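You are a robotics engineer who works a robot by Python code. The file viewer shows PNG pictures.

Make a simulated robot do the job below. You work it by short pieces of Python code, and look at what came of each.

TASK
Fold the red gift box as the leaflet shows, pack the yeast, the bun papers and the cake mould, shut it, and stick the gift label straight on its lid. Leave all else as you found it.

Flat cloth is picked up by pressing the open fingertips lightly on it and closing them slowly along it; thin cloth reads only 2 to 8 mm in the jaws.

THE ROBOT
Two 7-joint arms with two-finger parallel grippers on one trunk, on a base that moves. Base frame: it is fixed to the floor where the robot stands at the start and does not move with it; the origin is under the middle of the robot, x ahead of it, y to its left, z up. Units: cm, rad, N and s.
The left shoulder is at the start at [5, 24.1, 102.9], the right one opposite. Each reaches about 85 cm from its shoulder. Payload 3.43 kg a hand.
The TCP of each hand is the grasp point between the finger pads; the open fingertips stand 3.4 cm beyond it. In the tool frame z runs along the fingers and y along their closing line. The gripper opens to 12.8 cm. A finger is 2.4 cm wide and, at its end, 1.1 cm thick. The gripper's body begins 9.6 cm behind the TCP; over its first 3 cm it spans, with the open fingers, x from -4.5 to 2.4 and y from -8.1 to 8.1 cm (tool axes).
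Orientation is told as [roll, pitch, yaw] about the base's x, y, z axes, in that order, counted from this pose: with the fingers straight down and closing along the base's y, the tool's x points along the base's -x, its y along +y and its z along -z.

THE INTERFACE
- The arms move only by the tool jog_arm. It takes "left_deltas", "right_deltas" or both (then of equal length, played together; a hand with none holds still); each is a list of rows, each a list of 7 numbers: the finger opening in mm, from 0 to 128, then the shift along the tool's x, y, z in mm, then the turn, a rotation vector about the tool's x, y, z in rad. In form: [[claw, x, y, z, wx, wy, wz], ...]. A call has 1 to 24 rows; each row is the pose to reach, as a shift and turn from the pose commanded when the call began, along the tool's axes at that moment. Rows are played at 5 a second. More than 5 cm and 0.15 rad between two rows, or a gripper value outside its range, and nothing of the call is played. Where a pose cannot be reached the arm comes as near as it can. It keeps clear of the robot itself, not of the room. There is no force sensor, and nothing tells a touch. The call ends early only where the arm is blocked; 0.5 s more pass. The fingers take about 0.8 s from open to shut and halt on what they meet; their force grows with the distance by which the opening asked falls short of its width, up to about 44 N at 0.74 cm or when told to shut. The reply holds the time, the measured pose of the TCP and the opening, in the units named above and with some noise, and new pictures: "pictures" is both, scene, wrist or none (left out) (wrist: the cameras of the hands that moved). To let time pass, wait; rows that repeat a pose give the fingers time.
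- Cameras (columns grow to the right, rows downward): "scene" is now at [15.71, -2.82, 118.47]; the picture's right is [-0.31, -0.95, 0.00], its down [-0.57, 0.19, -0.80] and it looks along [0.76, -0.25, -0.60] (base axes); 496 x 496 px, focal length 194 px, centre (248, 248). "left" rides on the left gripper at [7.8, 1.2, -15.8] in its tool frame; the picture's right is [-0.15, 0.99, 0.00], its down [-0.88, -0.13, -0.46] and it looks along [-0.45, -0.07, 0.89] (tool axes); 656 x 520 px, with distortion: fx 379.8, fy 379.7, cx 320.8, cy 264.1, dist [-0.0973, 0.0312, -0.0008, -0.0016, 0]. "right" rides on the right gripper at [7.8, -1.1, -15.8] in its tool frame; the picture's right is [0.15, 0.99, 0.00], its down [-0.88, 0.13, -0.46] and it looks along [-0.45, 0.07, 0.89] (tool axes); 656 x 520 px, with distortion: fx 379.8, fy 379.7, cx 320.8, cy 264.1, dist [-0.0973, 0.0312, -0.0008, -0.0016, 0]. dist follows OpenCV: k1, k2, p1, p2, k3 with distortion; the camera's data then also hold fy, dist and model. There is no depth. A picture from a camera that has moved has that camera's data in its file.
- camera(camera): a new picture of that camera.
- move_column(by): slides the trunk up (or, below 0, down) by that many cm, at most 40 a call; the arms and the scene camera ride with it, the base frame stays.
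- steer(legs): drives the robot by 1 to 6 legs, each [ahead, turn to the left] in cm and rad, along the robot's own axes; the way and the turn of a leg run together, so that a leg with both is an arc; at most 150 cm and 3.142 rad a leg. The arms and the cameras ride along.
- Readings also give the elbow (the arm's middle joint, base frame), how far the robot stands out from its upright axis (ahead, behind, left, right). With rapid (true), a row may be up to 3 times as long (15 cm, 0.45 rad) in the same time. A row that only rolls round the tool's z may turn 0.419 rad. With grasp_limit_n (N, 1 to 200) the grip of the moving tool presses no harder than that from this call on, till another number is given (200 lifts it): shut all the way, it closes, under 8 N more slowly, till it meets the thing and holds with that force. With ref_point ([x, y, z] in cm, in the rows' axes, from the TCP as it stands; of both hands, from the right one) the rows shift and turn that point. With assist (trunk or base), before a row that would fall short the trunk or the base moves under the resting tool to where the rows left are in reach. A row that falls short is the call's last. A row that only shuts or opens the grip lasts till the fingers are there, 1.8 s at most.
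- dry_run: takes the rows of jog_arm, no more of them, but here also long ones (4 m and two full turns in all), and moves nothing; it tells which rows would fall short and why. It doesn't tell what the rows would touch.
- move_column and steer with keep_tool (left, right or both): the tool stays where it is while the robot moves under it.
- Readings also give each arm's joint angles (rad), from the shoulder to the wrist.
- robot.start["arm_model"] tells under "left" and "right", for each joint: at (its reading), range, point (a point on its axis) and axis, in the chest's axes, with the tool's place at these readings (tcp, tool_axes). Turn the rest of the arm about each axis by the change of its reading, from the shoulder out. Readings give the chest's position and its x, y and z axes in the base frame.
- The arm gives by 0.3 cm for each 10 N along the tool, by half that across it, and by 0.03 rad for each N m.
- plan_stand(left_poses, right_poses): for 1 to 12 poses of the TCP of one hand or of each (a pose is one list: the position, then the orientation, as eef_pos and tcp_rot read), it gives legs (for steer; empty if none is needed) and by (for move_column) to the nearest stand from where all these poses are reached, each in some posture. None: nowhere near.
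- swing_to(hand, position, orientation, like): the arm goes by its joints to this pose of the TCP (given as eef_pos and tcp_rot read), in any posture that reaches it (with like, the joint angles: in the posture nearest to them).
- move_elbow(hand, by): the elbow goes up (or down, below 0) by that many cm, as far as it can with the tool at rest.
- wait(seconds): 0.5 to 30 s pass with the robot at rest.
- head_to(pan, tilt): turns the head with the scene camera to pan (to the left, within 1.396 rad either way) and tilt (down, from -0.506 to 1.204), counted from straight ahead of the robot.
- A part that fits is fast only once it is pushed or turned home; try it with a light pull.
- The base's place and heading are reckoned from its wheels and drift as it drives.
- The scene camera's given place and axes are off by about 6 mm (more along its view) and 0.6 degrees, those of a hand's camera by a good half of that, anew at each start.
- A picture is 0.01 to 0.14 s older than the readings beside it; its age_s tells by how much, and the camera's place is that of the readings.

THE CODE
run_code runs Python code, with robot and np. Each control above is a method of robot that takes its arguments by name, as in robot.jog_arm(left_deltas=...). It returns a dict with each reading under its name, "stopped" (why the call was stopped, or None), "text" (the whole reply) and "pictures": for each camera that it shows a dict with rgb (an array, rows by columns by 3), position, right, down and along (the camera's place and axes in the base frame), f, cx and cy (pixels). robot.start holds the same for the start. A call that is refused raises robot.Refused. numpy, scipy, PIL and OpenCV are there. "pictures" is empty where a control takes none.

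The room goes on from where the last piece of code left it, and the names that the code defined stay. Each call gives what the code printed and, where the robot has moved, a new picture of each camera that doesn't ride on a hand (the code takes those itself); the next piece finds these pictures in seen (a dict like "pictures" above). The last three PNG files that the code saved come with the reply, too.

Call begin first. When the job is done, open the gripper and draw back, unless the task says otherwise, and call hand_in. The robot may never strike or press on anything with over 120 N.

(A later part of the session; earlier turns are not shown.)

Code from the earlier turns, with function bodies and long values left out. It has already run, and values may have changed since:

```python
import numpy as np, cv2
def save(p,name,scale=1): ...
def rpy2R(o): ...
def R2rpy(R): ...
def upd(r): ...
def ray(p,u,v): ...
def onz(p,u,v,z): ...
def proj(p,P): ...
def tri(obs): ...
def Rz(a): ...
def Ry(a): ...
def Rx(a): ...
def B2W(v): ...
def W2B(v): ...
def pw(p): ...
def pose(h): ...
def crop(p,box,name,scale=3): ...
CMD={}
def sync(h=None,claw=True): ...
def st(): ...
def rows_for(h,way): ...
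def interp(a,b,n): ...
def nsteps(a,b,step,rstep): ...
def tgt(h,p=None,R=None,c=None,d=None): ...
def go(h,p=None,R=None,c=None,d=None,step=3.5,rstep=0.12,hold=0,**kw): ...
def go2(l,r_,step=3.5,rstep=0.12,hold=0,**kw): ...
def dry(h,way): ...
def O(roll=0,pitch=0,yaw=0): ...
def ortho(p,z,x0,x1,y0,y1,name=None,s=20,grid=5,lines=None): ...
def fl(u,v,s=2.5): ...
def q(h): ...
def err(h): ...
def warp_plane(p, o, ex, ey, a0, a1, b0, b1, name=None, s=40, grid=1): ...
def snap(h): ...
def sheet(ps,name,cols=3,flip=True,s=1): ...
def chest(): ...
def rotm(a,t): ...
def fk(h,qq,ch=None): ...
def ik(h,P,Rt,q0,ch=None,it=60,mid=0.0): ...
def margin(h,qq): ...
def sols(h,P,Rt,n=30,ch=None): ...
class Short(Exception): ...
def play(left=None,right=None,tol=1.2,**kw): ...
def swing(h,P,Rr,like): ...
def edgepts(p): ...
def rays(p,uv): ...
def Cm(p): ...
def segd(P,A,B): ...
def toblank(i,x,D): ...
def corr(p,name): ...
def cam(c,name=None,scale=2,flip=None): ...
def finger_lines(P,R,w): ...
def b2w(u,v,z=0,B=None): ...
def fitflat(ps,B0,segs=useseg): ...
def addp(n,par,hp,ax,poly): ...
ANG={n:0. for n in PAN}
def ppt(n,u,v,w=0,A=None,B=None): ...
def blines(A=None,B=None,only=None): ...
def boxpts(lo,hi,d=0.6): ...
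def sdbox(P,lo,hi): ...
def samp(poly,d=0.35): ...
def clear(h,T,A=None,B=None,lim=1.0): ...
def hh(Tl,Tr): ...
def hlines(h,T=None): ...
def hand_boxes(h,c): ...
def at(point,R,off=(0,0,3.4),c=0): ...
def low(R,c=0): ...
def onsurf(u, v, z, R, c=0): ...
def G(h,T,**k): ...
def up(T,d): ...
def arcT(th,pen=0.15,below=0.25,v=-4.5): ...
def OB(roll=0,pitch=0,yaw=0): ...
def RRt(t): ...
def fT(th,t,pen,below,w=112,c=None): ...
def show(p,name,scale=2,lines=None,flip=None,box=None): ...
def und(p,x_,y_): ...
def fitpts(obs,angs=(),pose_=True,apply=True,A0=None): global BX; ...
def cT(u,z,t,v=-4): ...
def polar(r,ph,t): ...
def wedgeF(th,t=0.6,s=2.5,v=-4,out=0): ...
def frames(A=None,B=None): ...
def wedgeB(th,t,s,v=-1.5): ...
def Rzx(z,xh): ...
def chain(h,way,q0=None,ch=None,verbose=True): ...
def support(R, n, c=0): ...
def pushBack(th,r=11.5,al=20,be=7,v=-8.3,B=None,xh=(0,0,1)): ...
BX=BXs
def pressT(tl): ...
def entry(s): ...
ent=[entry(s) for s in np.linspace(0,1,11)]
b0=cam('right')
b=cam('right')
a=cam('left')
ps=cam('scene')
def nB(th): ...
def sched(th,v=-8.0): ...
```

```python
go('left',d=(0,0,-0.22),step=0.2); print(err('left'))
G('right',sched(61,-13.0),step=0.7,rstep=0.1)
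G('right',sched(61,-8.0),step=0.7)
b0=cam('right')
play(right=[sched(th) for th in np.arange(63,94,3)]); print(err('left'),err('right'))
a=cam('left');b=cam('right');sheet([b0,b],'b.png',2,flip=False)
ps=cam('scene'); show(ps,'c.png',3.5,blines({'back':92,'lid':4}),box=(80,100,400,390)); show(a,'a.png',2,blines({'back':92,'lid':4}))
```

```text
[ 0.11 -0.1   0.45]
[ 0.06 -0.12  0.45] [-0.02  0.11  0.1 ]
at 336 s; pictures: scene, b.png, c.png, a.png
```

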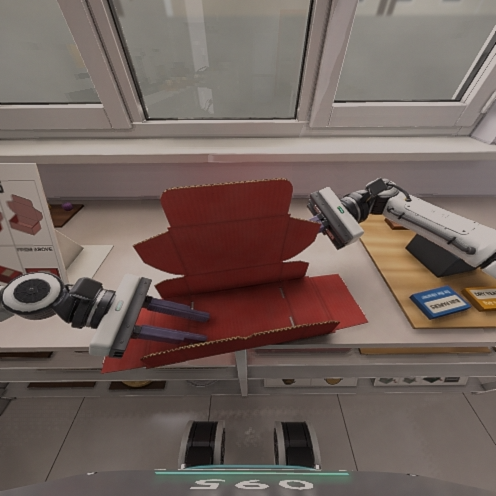

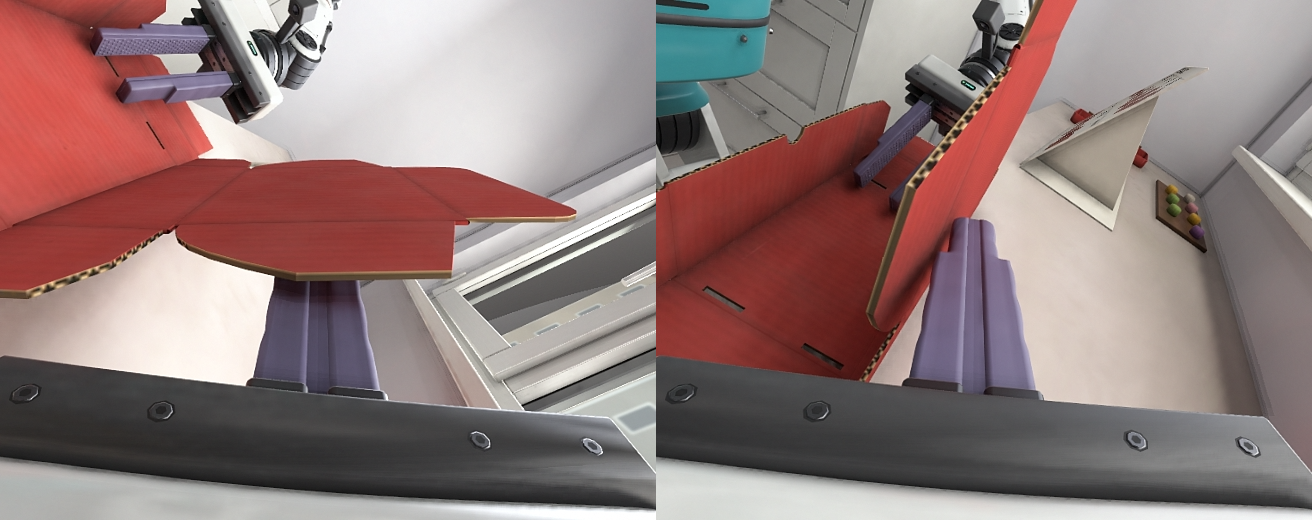

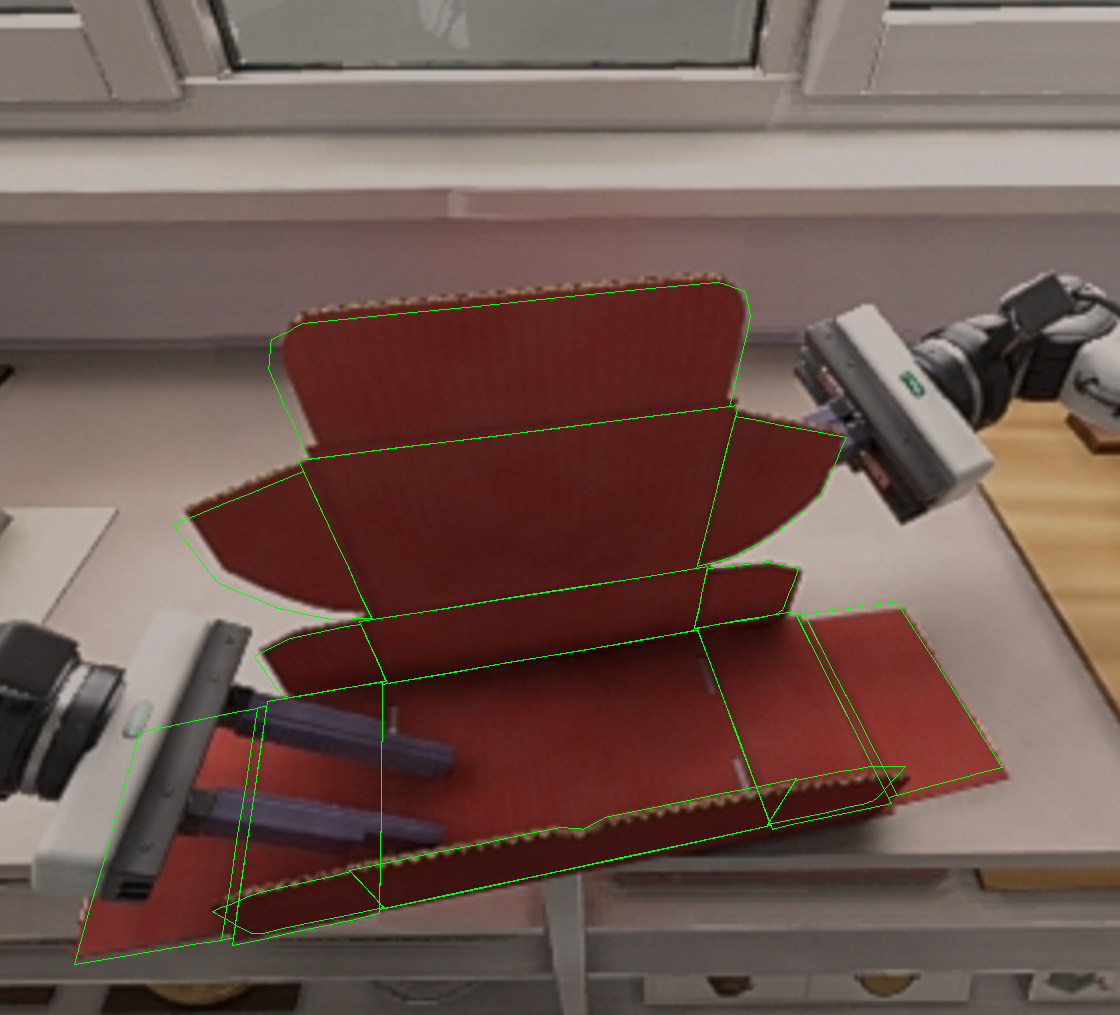

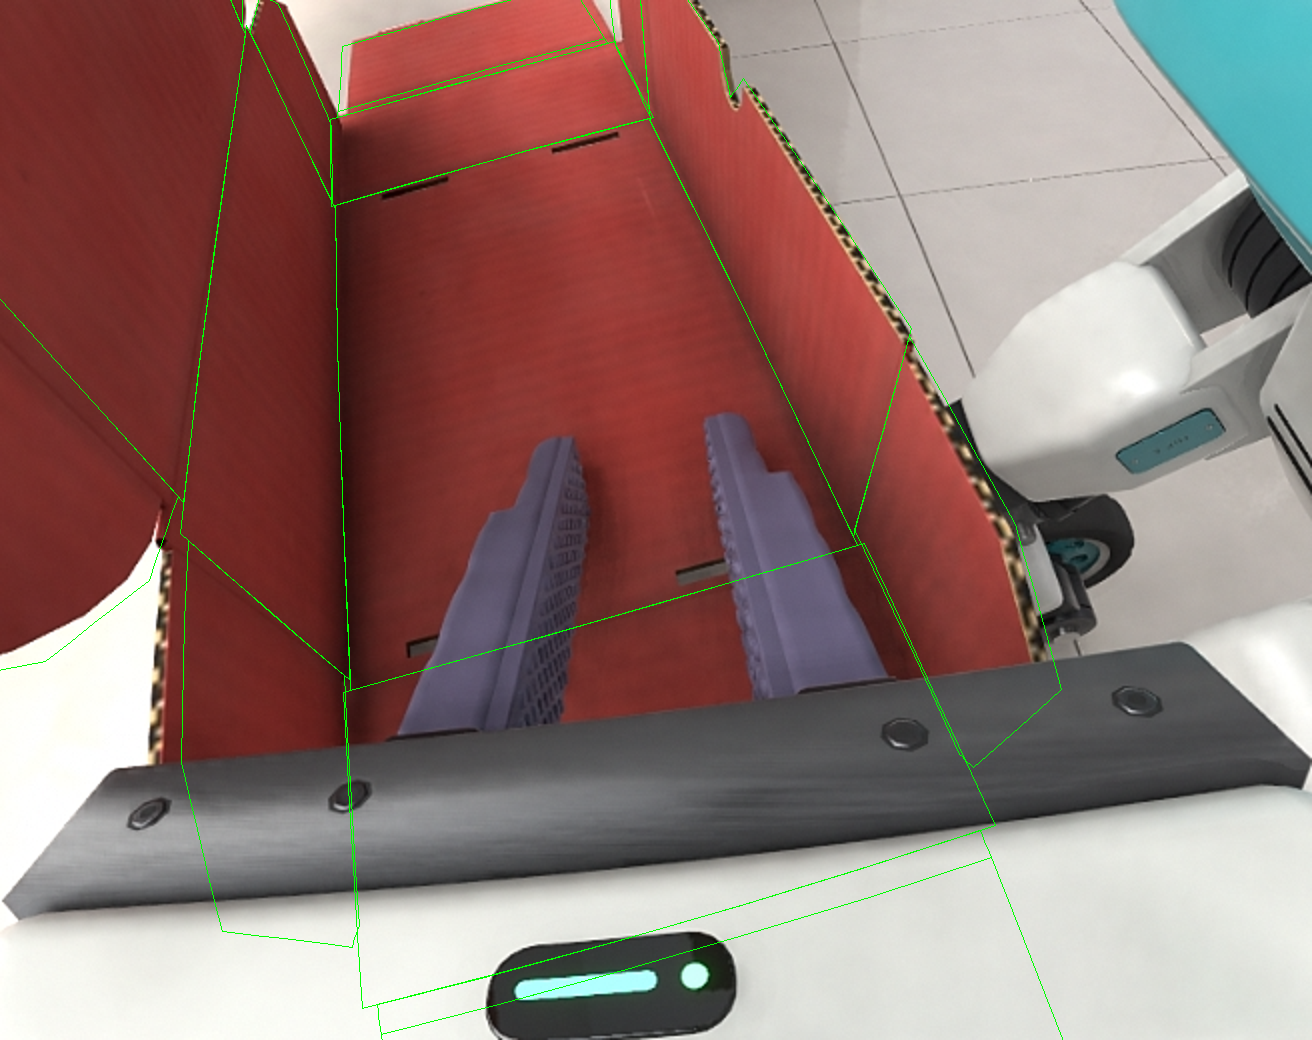

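```python
play(right=[sched(th) for th in np.arange(96,121,3)]); print(err('left'),err('right'))
play(right=[sched(th) for th in np.arange(123,139,3)]); print(err('left'),err('right'))
b0=cam('right');a0=cam('left')
play(right=[sched(th) for th in np.arange(133,72,-5)]); print(err('left'),err('right'))
a=cam('left');b=cam('right'); show(a0,'b.png',1.5,blines({'back':135,'lid':5}))
ps=cam('scene'); show(ps,'c.png',3.5,box=(80,100,400,390)); show(a,'a.png',2)
```

```text
[ 0.06 -0.11  0.45] [0.06 0.12 0.02]
[ 0.06 -0.11  0.45] [-0.06 -0.09  0.12]
[ 0.07 -0.1   0.45] [ 0.1  -0.13  0.02]
at 343 s; pictures: scene, b.png, c.png, a.png
```

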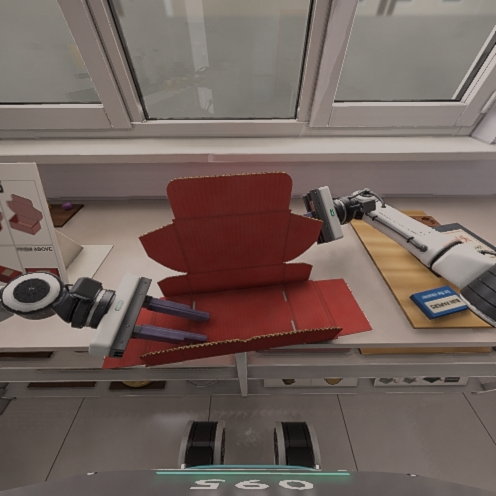

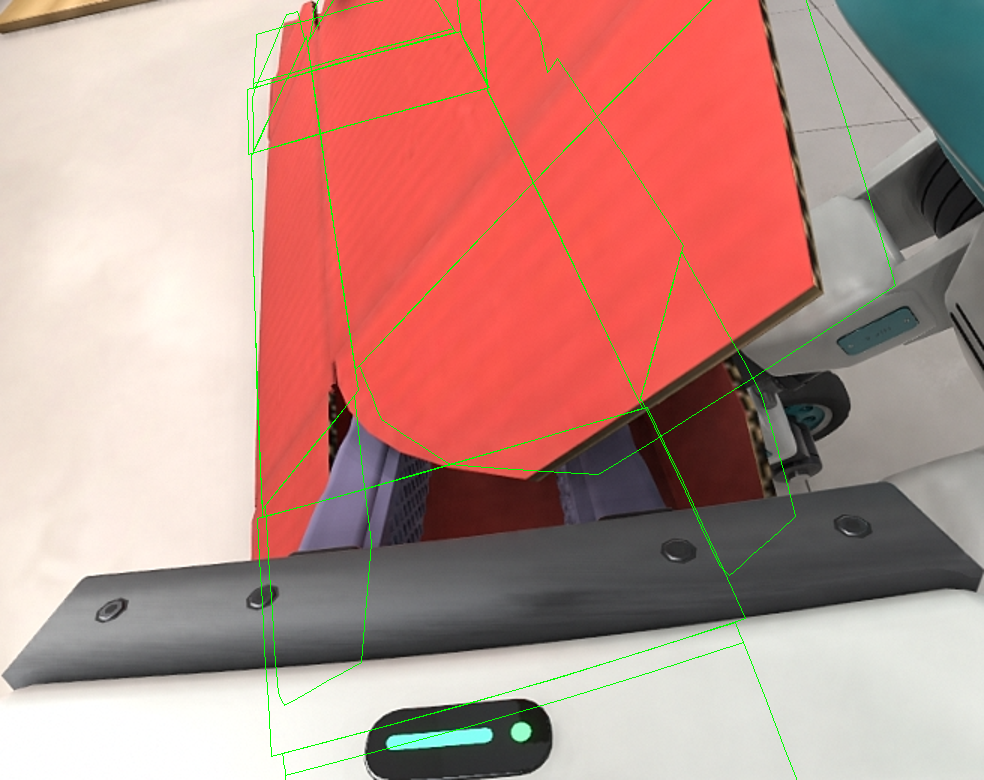

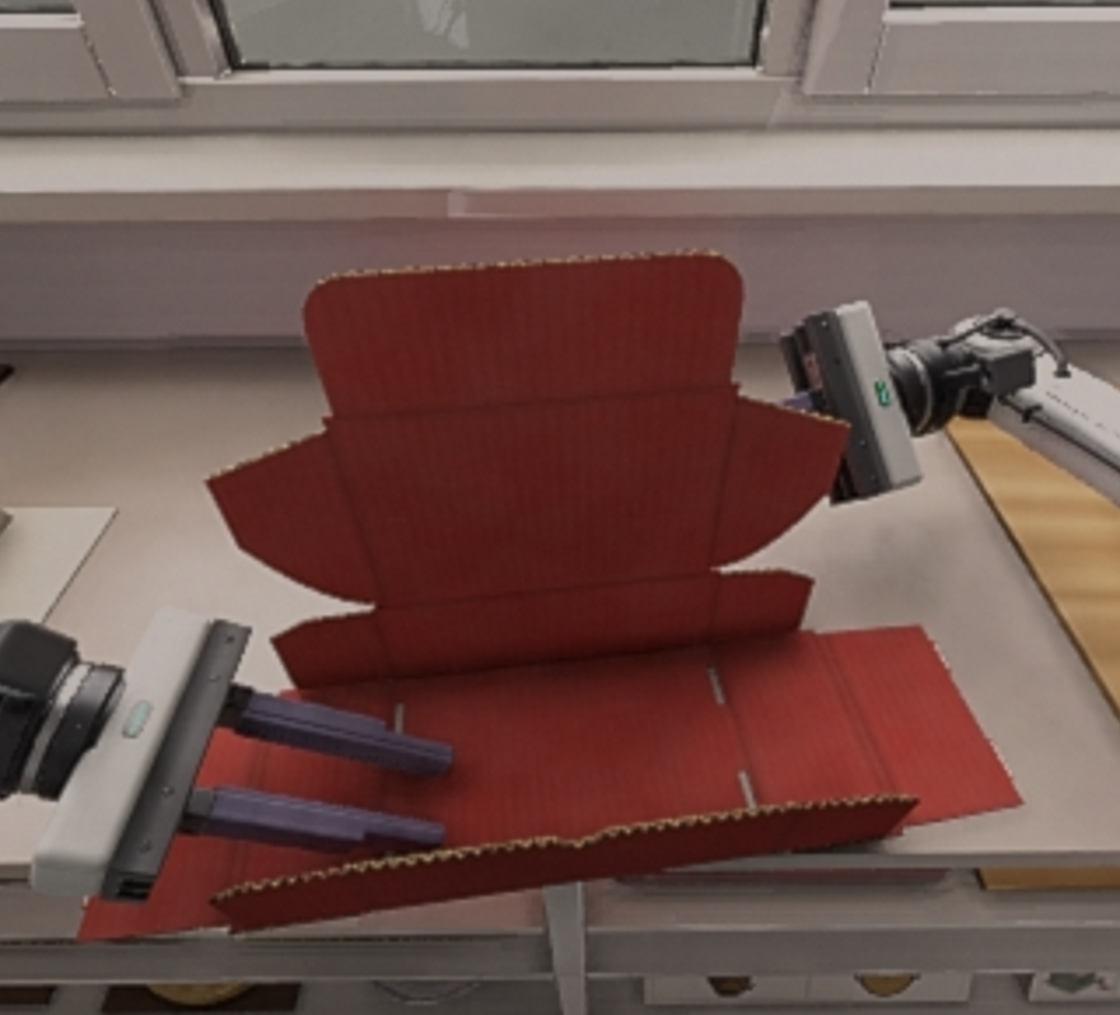

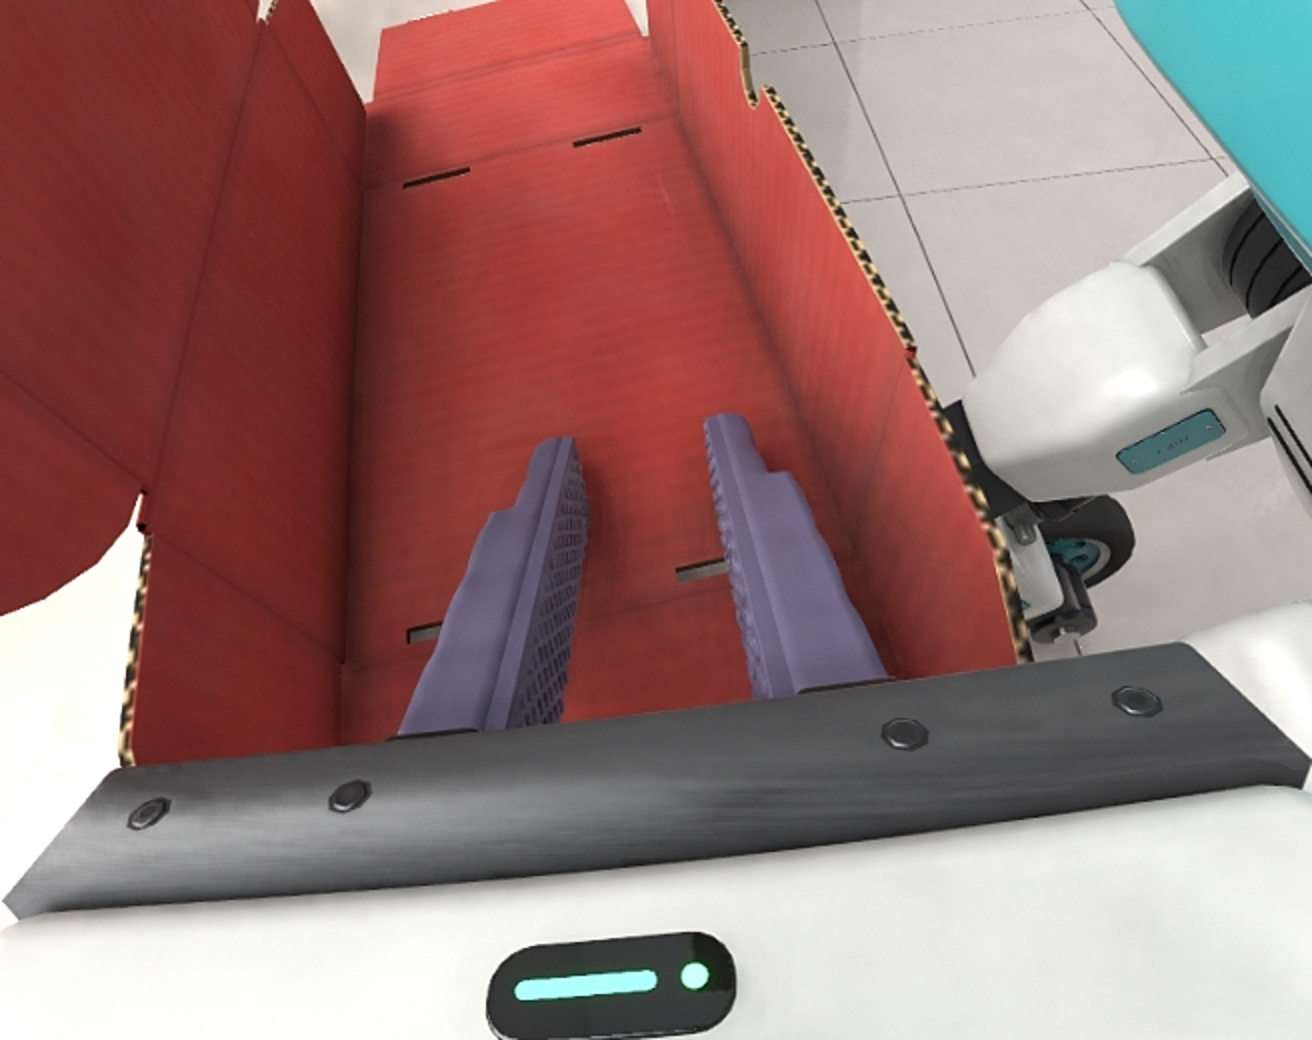

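```python
fitpts([(a,'base',3.75,-10.68,436,178),(a,'base',-3.75,-10.68,607,137),(a,'base',5.25,10.68,407,636),(a,'base',-2.25,10.68,677,575),(a,'back',14.75,-11.05,263,22),(a,'back',14.75,11.05,143,527),(a,'front',-14.7,11.05,911,352),(a,'front',-14.7,1.1,767,89),
 (ps,'lid',28.9,10.3,324,419),(ps,'lid',28.9,-10.3,737,384),(ps,'wingR',25.8,-16.9,850,425),(ps,'wingL',25.8,16.9,207,482)],['back','lid','front','wingR','wingL'],A0={'back':84})
fitpts([(a0,'back',14.75,11.05,334,385),(a0,'wingL',25.8,16.9,818,289),(a0,'wingL',20.8,16.9,533,478)],['back','lid'],pose_=False,apply=False,A0={'back':130})
```

```text
B [63.248, 33.435, 0.127] {'back': np.float64(85.3), 'lid': np.float64(2.5), 'front': np.float64(87.2), 'wingR': np.float64(1.2), 'wingL': np.float64(0.1)} res [0.12 0.09 0.05 0.08 0.33 0.2  0.16 0.24 0.3  0.16 0.05 0.42]
B [63.248, 33.435, 0.127] {'back': np.float64(130.8), 'lid': np.float64(5.3)} res [0.11 0.22 0.1 ]
at 343 s; pictures: none, as the robot has not moved
```

```python
G('right',sched(80),step=0.7)
play(right=[sched(th) for th in list(np.arange(85,126,5))+[128,131,134,136,138,139]]); print(err('left'),err('right'))
a0=cam('left')
play(right=[sched(th) for th in np.arange(133,72,-6)]); print(err('left'),err('right'))
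a=cam('left'); show(a0,'b.png',1.5); show(a,'a.png',2)
```

```text
[ 0.07 -0.09  0.45] [0.08 0.16 0.24]
[ 0.06 -0.11  0.45] [-0.06 -0.13  0.17]
at 351 s; pictures: scene, b.png, a.png
```

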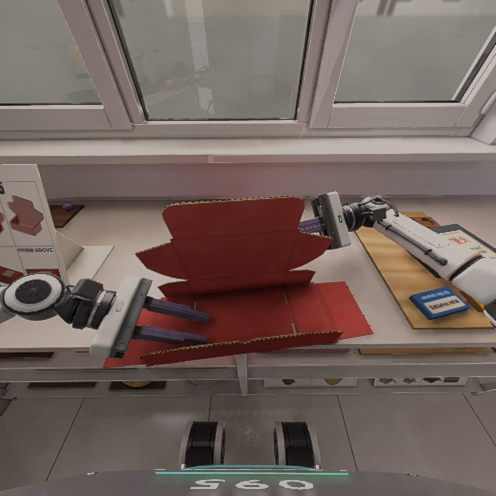

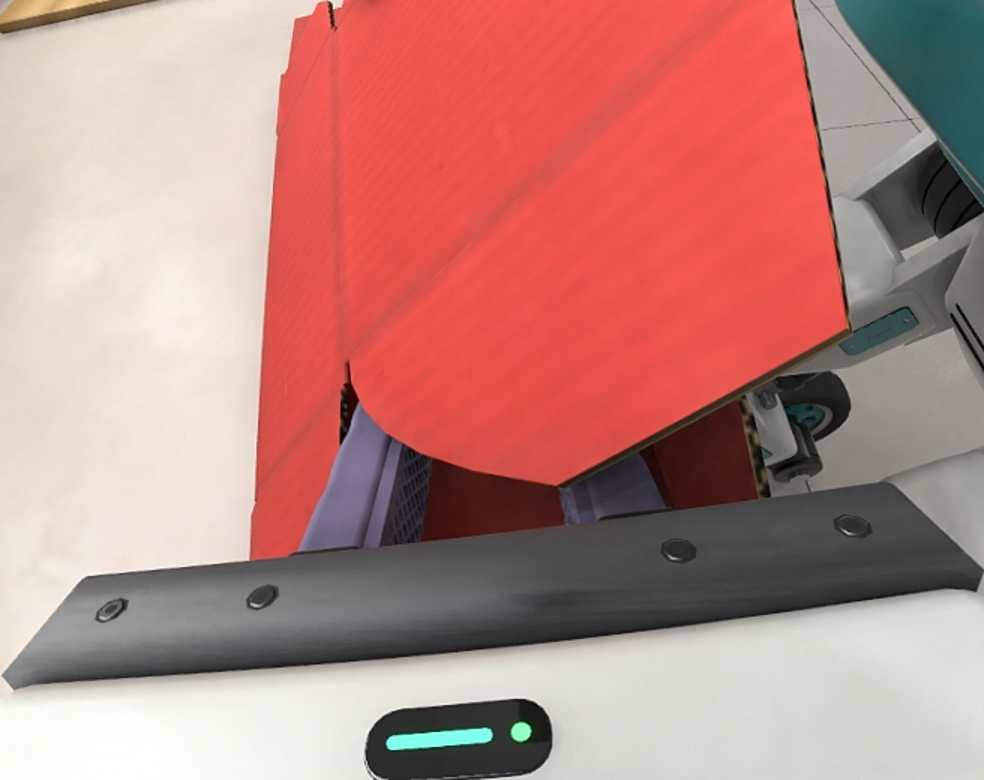

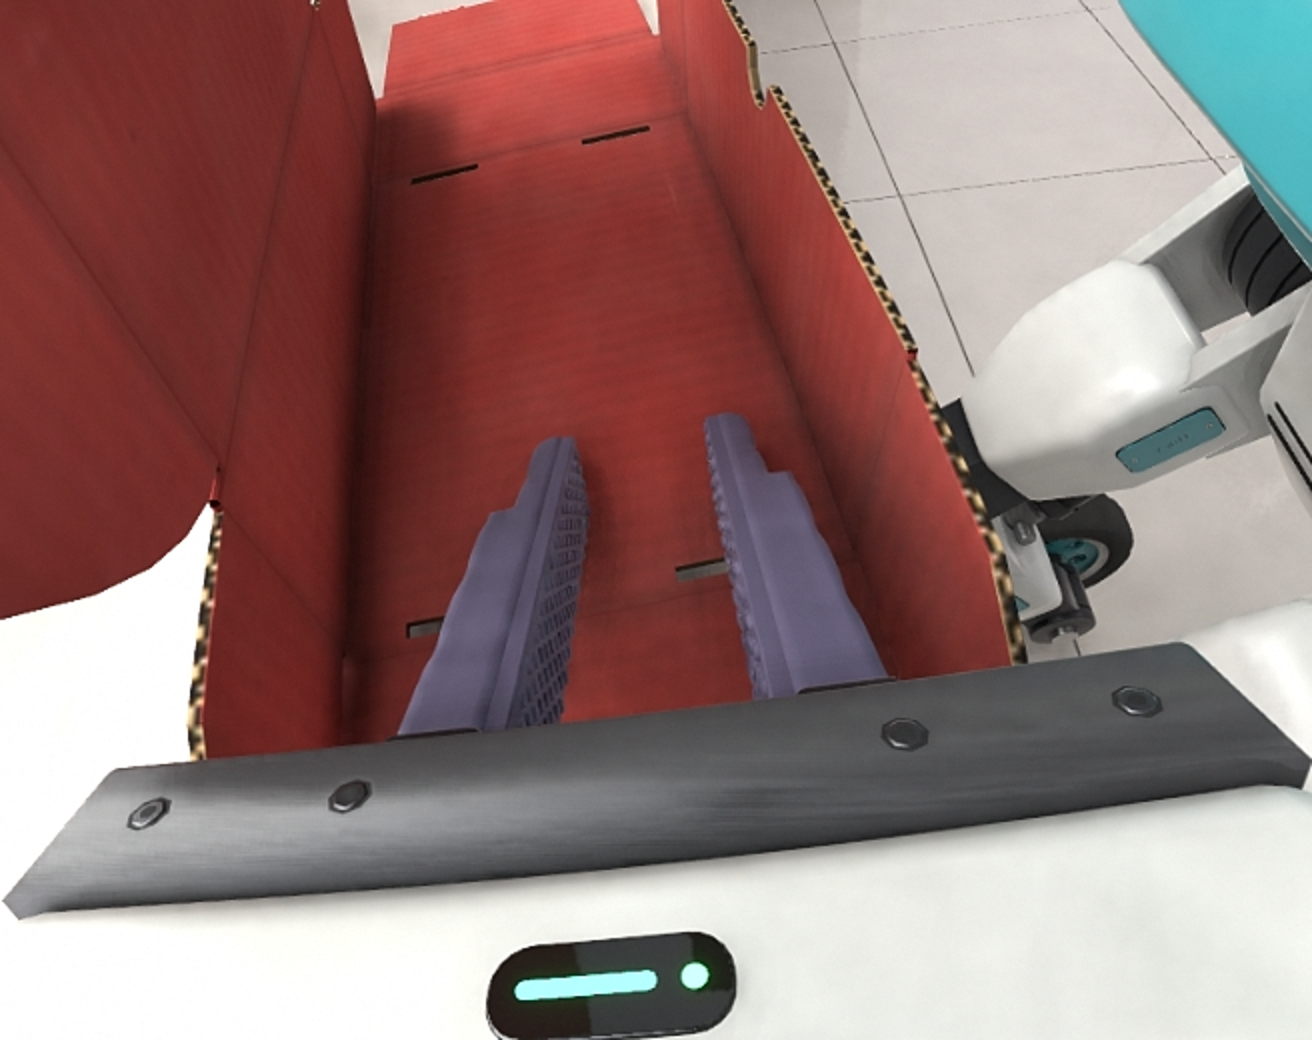

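```python
fitpts([(a,'base',3.75,-10.68,444,174),(a,'base',-3.75,-10.68,615,135),(a,'base',5.25,10.68,407,631),(a,'base',-2.25,10.68,677,575),(a,'back',14.75,11.05,214,505),(a,'front',-14.7,11.05,912,355),(a,'front',-14.7,1.1,775,89)],['back','front'],A0={'back':95})
fitpts([(a0,'back',14.75,11.05,346,384),(a0,'wingL',25.8,16.9,848,328),(a0,'wingL',20.8,16.9,562,485)],['back','lid'],pose_=False,apply=False,A0={'back':130})
upd(robot.wait(seconds=15))
a=cam('left'); show(a,'a.png',2,blines())
```

```text
B [63.064, 33.447, 0.111] {'back': np.float64(97.2), 'front': np.float64(87.1)} res [0.15 0.15 0.06 0.1  0.08 0.11 0.2 ]
B [63.064, 33.447, 0.111] {'back': np.float64(133.2), 'lid': np.float64(6.6)} res [0.02 0.24 0.15]
at 366 s; pictures: scene, a.png
```

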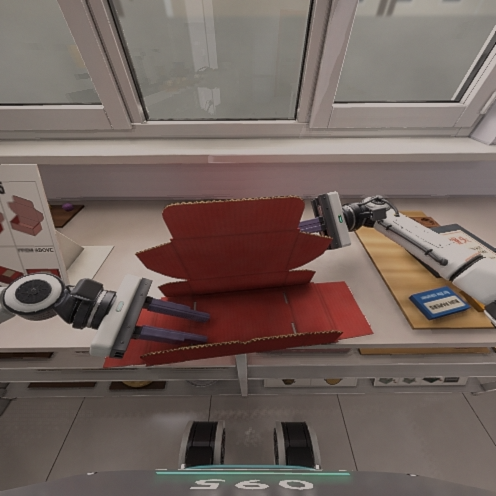

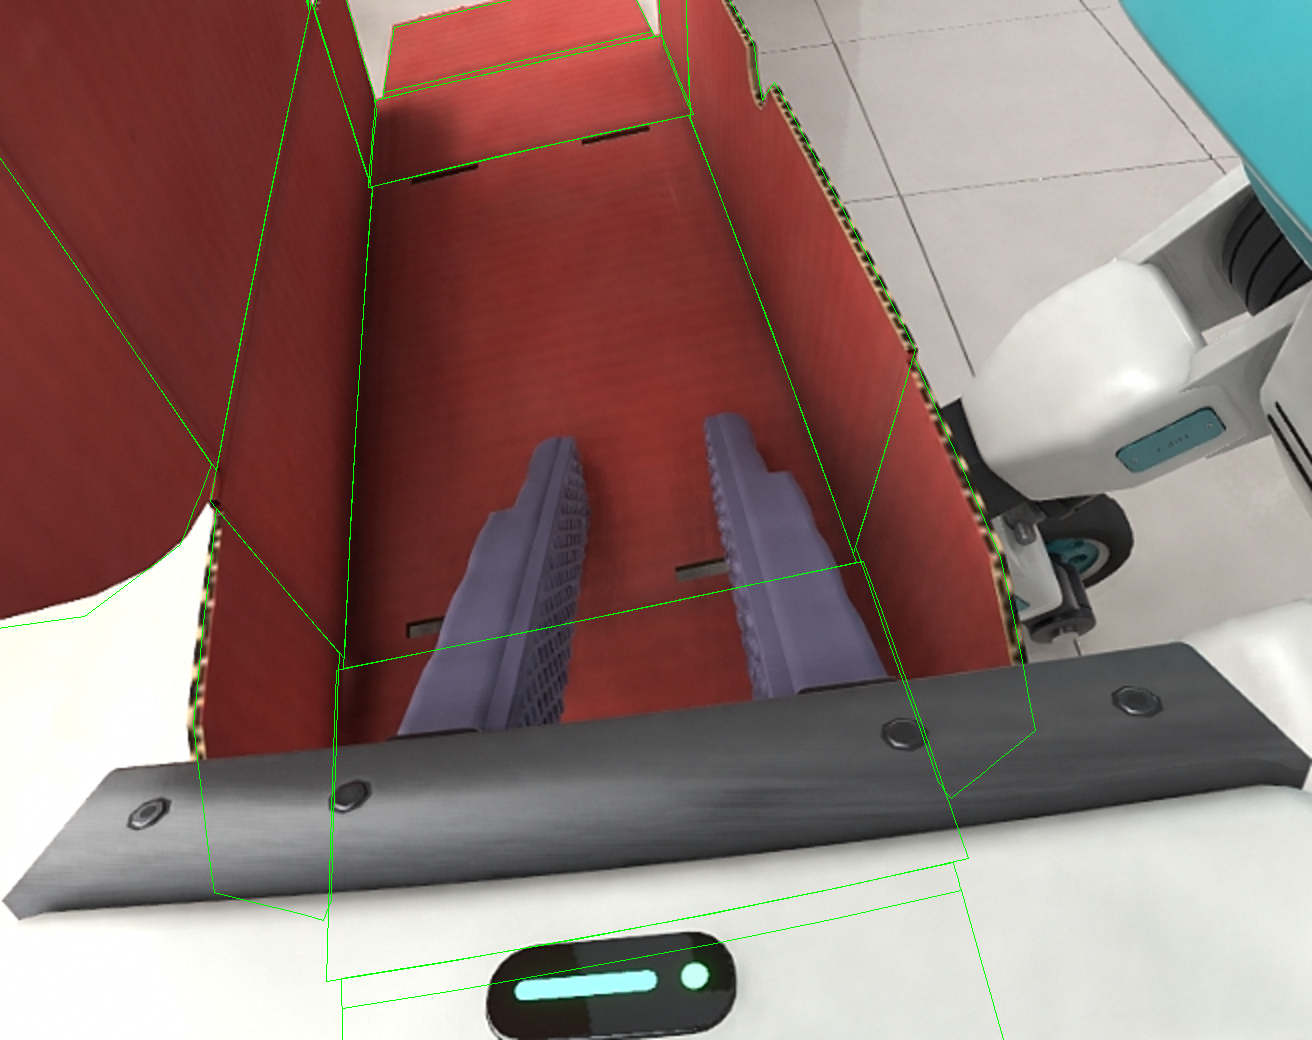

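```python
def pushIn(th,r=12,al=5,be=10,v=-8.3,xh=(0,0,1)):
    t,al,be=np.radians([th,al,be]); rad=np.array([np.cos(t),0,np.sin(t)]); n=-np.array([-np.sin(t),0,np.cos(t)])
    d=(np.array([0,1,0])*np.cos(al)-rad*np.sin(al))*np.cos(be)+n*np.sin(be)
    Q=Rz(BX[2]); R=Q@Rzx(d,xh); C=b2w(7.1,v,0.1)+Q@(rad*r)
    k=support(R,Q@n); P=C-R@np.array([0,0,3.4]); P=P-Q@n*((R@(k-[0,0,3.4]))@(Q@n)+0.1)
    return (P,R,0)
w1=pushBack(82,r=13,al=25,be=5,v=-11,xh=(0,0,1)); w2=pushBack(84,r=13,al=30,be=0,v=-19.0,xh=(0,0,1)); w3=pushIn(106,r=13,al=25,be=5,v=-19.0); w4=pushIn(106,al=15)
way=[w1,w2,w3,w4]+[pushIn(th,al=15) for th in (95,85,72)]
for T in way: print(T[0],T[0]-23.6*T[1][:,2],clear('right',T,lim=1.5))
print(dry('right',way))
```

```text
[75.34 20.65 88.15] [81.09 -0.15 97.71] {}
[75.39 12.74 88.58] [ 78.87  -7.44 100.32] {}
[66.85 11.66 87.47] [ 64.52 -10.04  96.45] {}
[65.87 22.15 85.89] [62.78 -0.78 90.54] {}
[68.38 22.43 86.75] [66.27 -0.39 92.39] {'lid': ('f+', -0.52), 'wingR': ('F+', -0.43)}
[70.7  22.69 87.08] [69.64 -0.02 93.43] {'lid': ('f-', -0.08), 'wingR': ('F-', -0.9)}
[73.4  22.99 86.97] [73.85  0.45 93.96] {}
every row is in reach
at 366 s; pictures: scene
```

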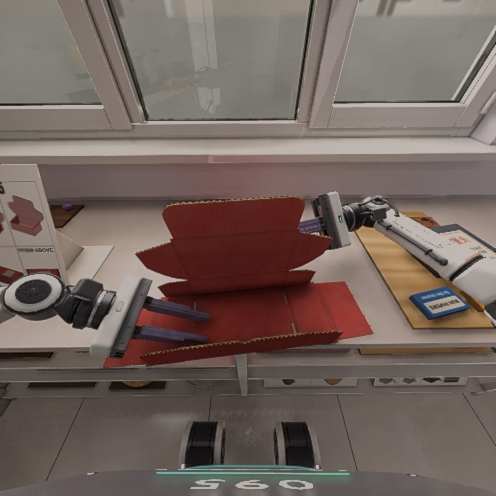

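```python
for T in (w1,w2,w3,w4): G('right',T,step=2)
play(right=[pushIn(th,al=15) for th in list(np.arange(102,71,-5))+list(np.arange(77,105,6))])
a=cam('left'); show(a,'a.png',2,blines())
```

```text
at 374 s; pictures: scene, a.png
```

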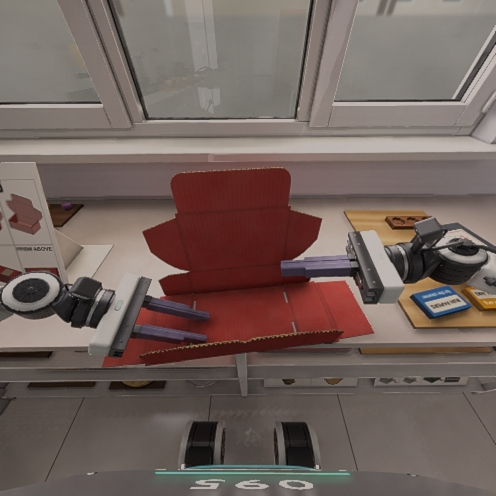

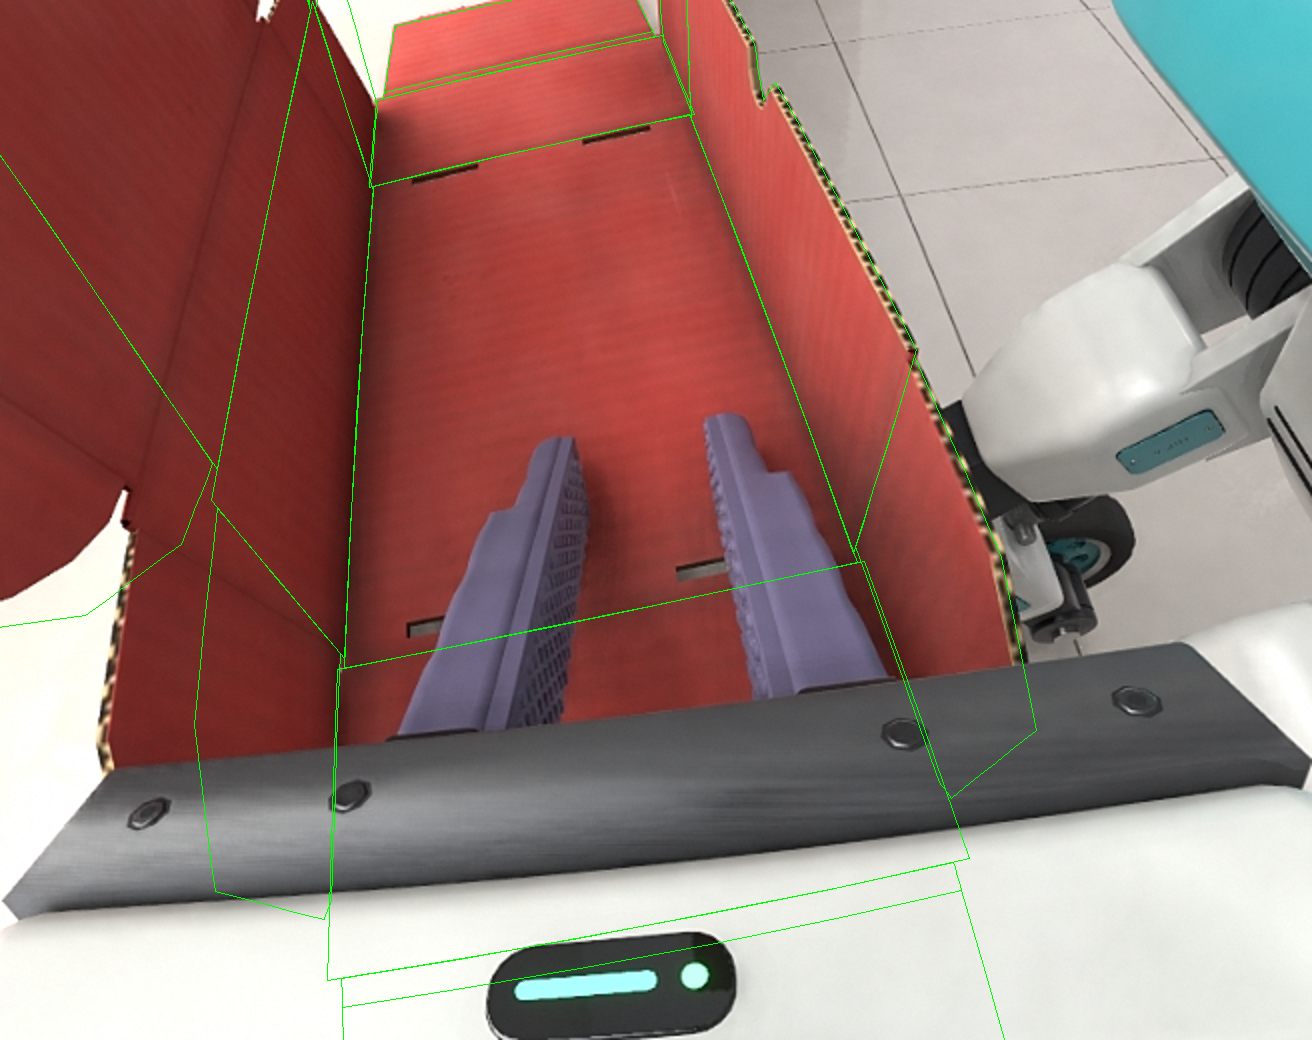

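```python
fitpts([(a,'back',14.75,11.05,126,525),(a,'back',14.75,-11.05,262,20)],['back'],pose_=False,A0={'back':82})
ANG['wingR']=0;ANG['wingL']=0;ANG['lid']=2
TH3=onsurf(2.9,9.6,0.2,OB(0,1.0,np.pi/2),30)
def pushF(th,r=5.6,v=-1.5,R=None):
    R=OB(0.15,-0.3-max(0,th-100)*0.004,0) if R is None else R
    t=np.radians(th); Q=Rz(BX[2]); n=Q@np.array([np.sin(t),0,np.cos(t)])
    C=b2w(-7.1-r*np.cos(t),v,0.1+r*np.sin(t)); k=support(R,n); P=C-R@np.array([0,0,3.4]); P=P-n*((R@(k-[0,0,3.4]))@n+0.1)
    return (P,R,0)
print(clear('left',TH3,{'front':140},lim=1.5))
for th in (72,90,120,140): print(pushF(th)[0],clear('right',pushF(th),{'front':th}),hh(TH3,pushF(th)))
w1=(np.array([60,18,92.]),OB(0.6,0,0),0); w2=up(pushF(72),7)
print(dry('right',[w1,w2]+[pushF(th) for th in (72,90,120,140)]))
```

```text
B [63.064, 33.447, 0.111] {'back': np.float64(82.3)} res [0.14 0.22]
{'base': ('f+', 0.04), 'feL': ('F+', 1.23), 'beL': ('F-', 1.33), 'sideL': ('f+', 0.58), 'table': ('f+', 0.2)}
[52.29 30.23 82.24] {'front': ('f-', -0.03)} (13.59, 'f+', 'f+')
[53.95 30.42 82.91] {'front': ('f-', 0.01)} (12.7, 'f+', 'f+')
[56.94 30.75 82.56] {'front': ('f-', 0.06)} (11.02, 'f+', 'f+')
[58.66 30.94 81.13] {'front': ('f-', 0.05)} (10.02, 'f+', 'f+')
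right hand would fall short: row 2, 3, 4, 5, 6 (row 2: the arm would meet the robot's body; short by 5.4 cm and 0.227 rad; another posture of the arm reaches the last pose; with assist the robot looks for a place from which the rows are in reach)
at 374 s; pictures: scene
```

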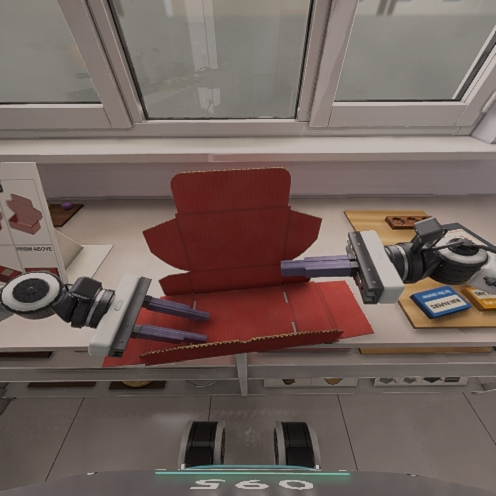

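```python
go('left',d=(0,0,1.5),step=0.7); go('left',d=(0,3,7),step=2.5); go('left',(58,52,92),OB(0,0.6,1.2))
go('right',d=(-1,-9,4)); go('right',(60,10,94),OB(0.5,0,-0.5))
upd(robot.move_column(by=5)); sync()
r=upd(robot.steer(legs=[[-7.5,0.0]])); sync(); print(r['stopped'])
go2(tgt('left',(62,46,92),O(-0.35,-0.1,0),c=128),tgt('right',(62,18,92),O(0.35,-0.1,0),c=128))
a=snap('left');b=cam('right'); show(a,'a.png',2,blines()); show(b,'b.png',2,blines()); st()
```

```text
None
left p [61.86 46.01 92.05] err [-0.14  0.01  0.05] rerr [0.002, -0.0, -0.002] w 12.76 elb [ 44.73  79.98 111.89] q [ 1.79  0.96 -1.61  2.07  1.82 -1.28  1.09]
right p [61.79 18.13 91.85] err [-0.21  0.13 -0.15] rerr [-0.002, -0.0, 0.004] w 12.8 elb [ 46.12 -15.03 104.62] q [ 1.39  0.88 -1.14  2.05 -1.48  1.53 -2.01]
chest [ 20.6   32.04 107.56] t 388.0
at 388 s; pictures: scene, a.png, b.png
```

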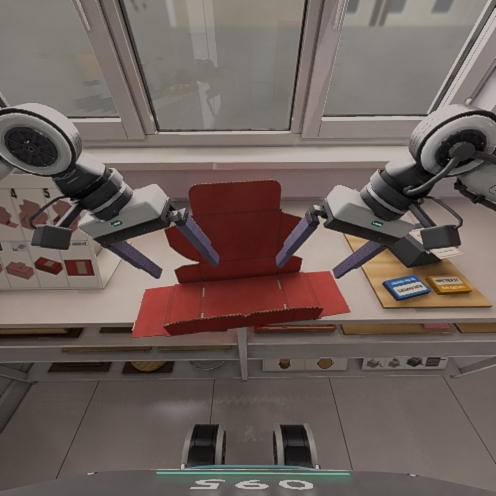

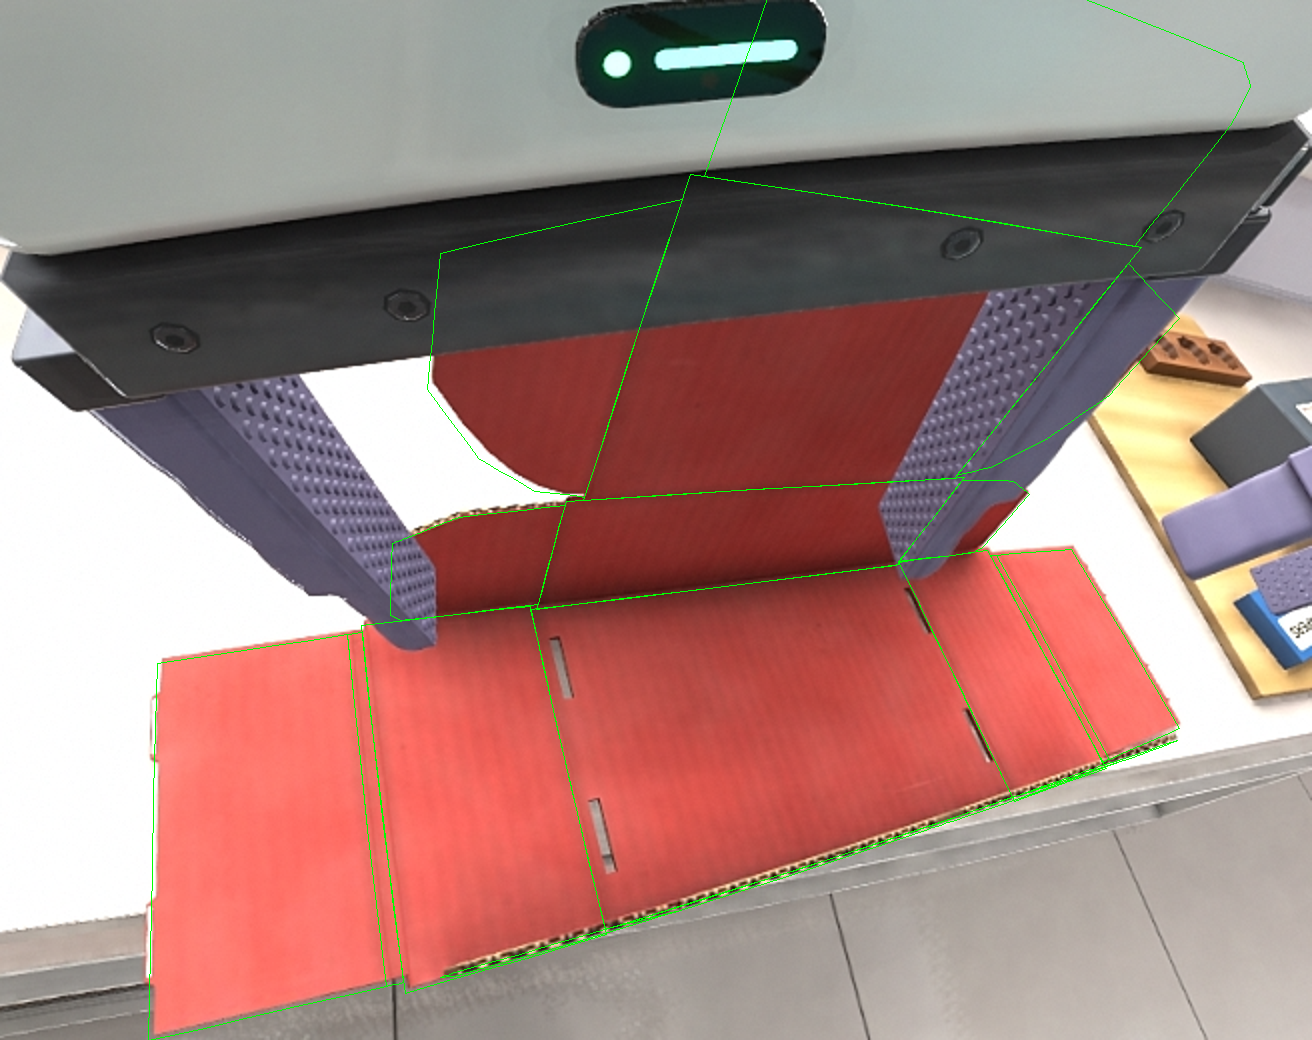

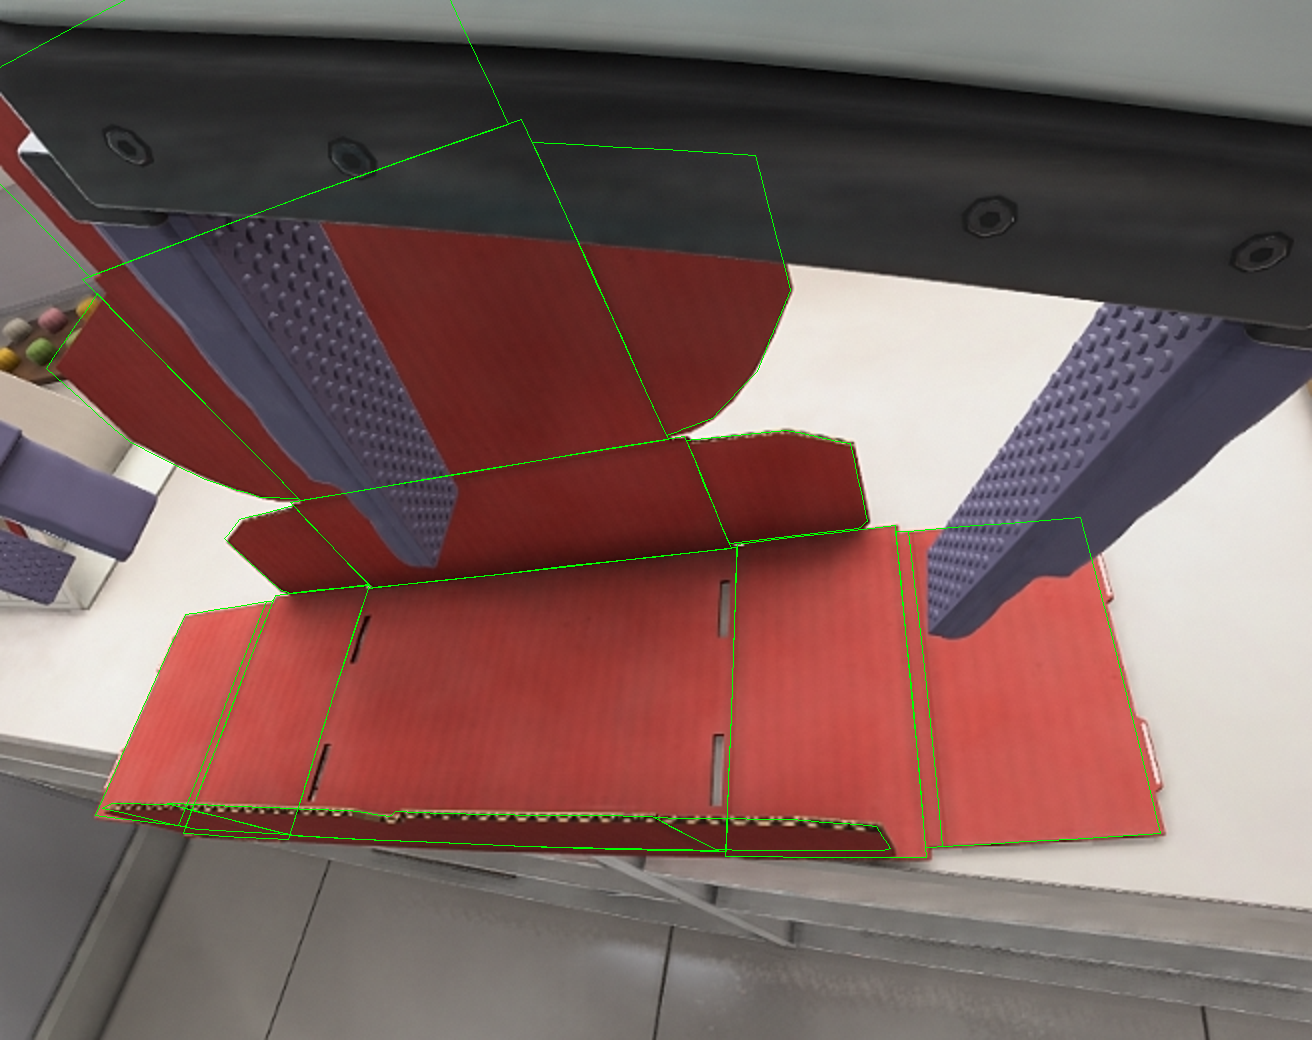

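```python
BX=BX+np.array([0.0,-0.03,0])
w2=up(pushF(72),7)
print(dry('right',[w2]+[pushF(th) for th in (72,90,120,140)]))
G('left',up(TH3,(0,3,9))); G('left',up(TH3,0.7),step=2); G('left',up(TH3,-0.45),step=0.3); print(err('left'))
G('right',w2); G('right',pushF(74),step=2)
play(right=[pushF(th) for th in list(np.arange(80,126,5))+[128,131,134,136]]); print(err('left'),err('right'))
a0=cam('left')
play(right=[pushF(th) for th in np.arange(130,72,-6)])
a=cam('left'); show(a0,'b.png',1.5,blines({'front':134})); show(a,'a.png',2,blines())
```

```text
every row is in reach
[ 0.12 -0.13  0.5 ]
[ 0.11 -0.11  0.5 ] [-0.01  0.14 -0.09]
at 403 s; pictures: scene, b.png, a.png
```

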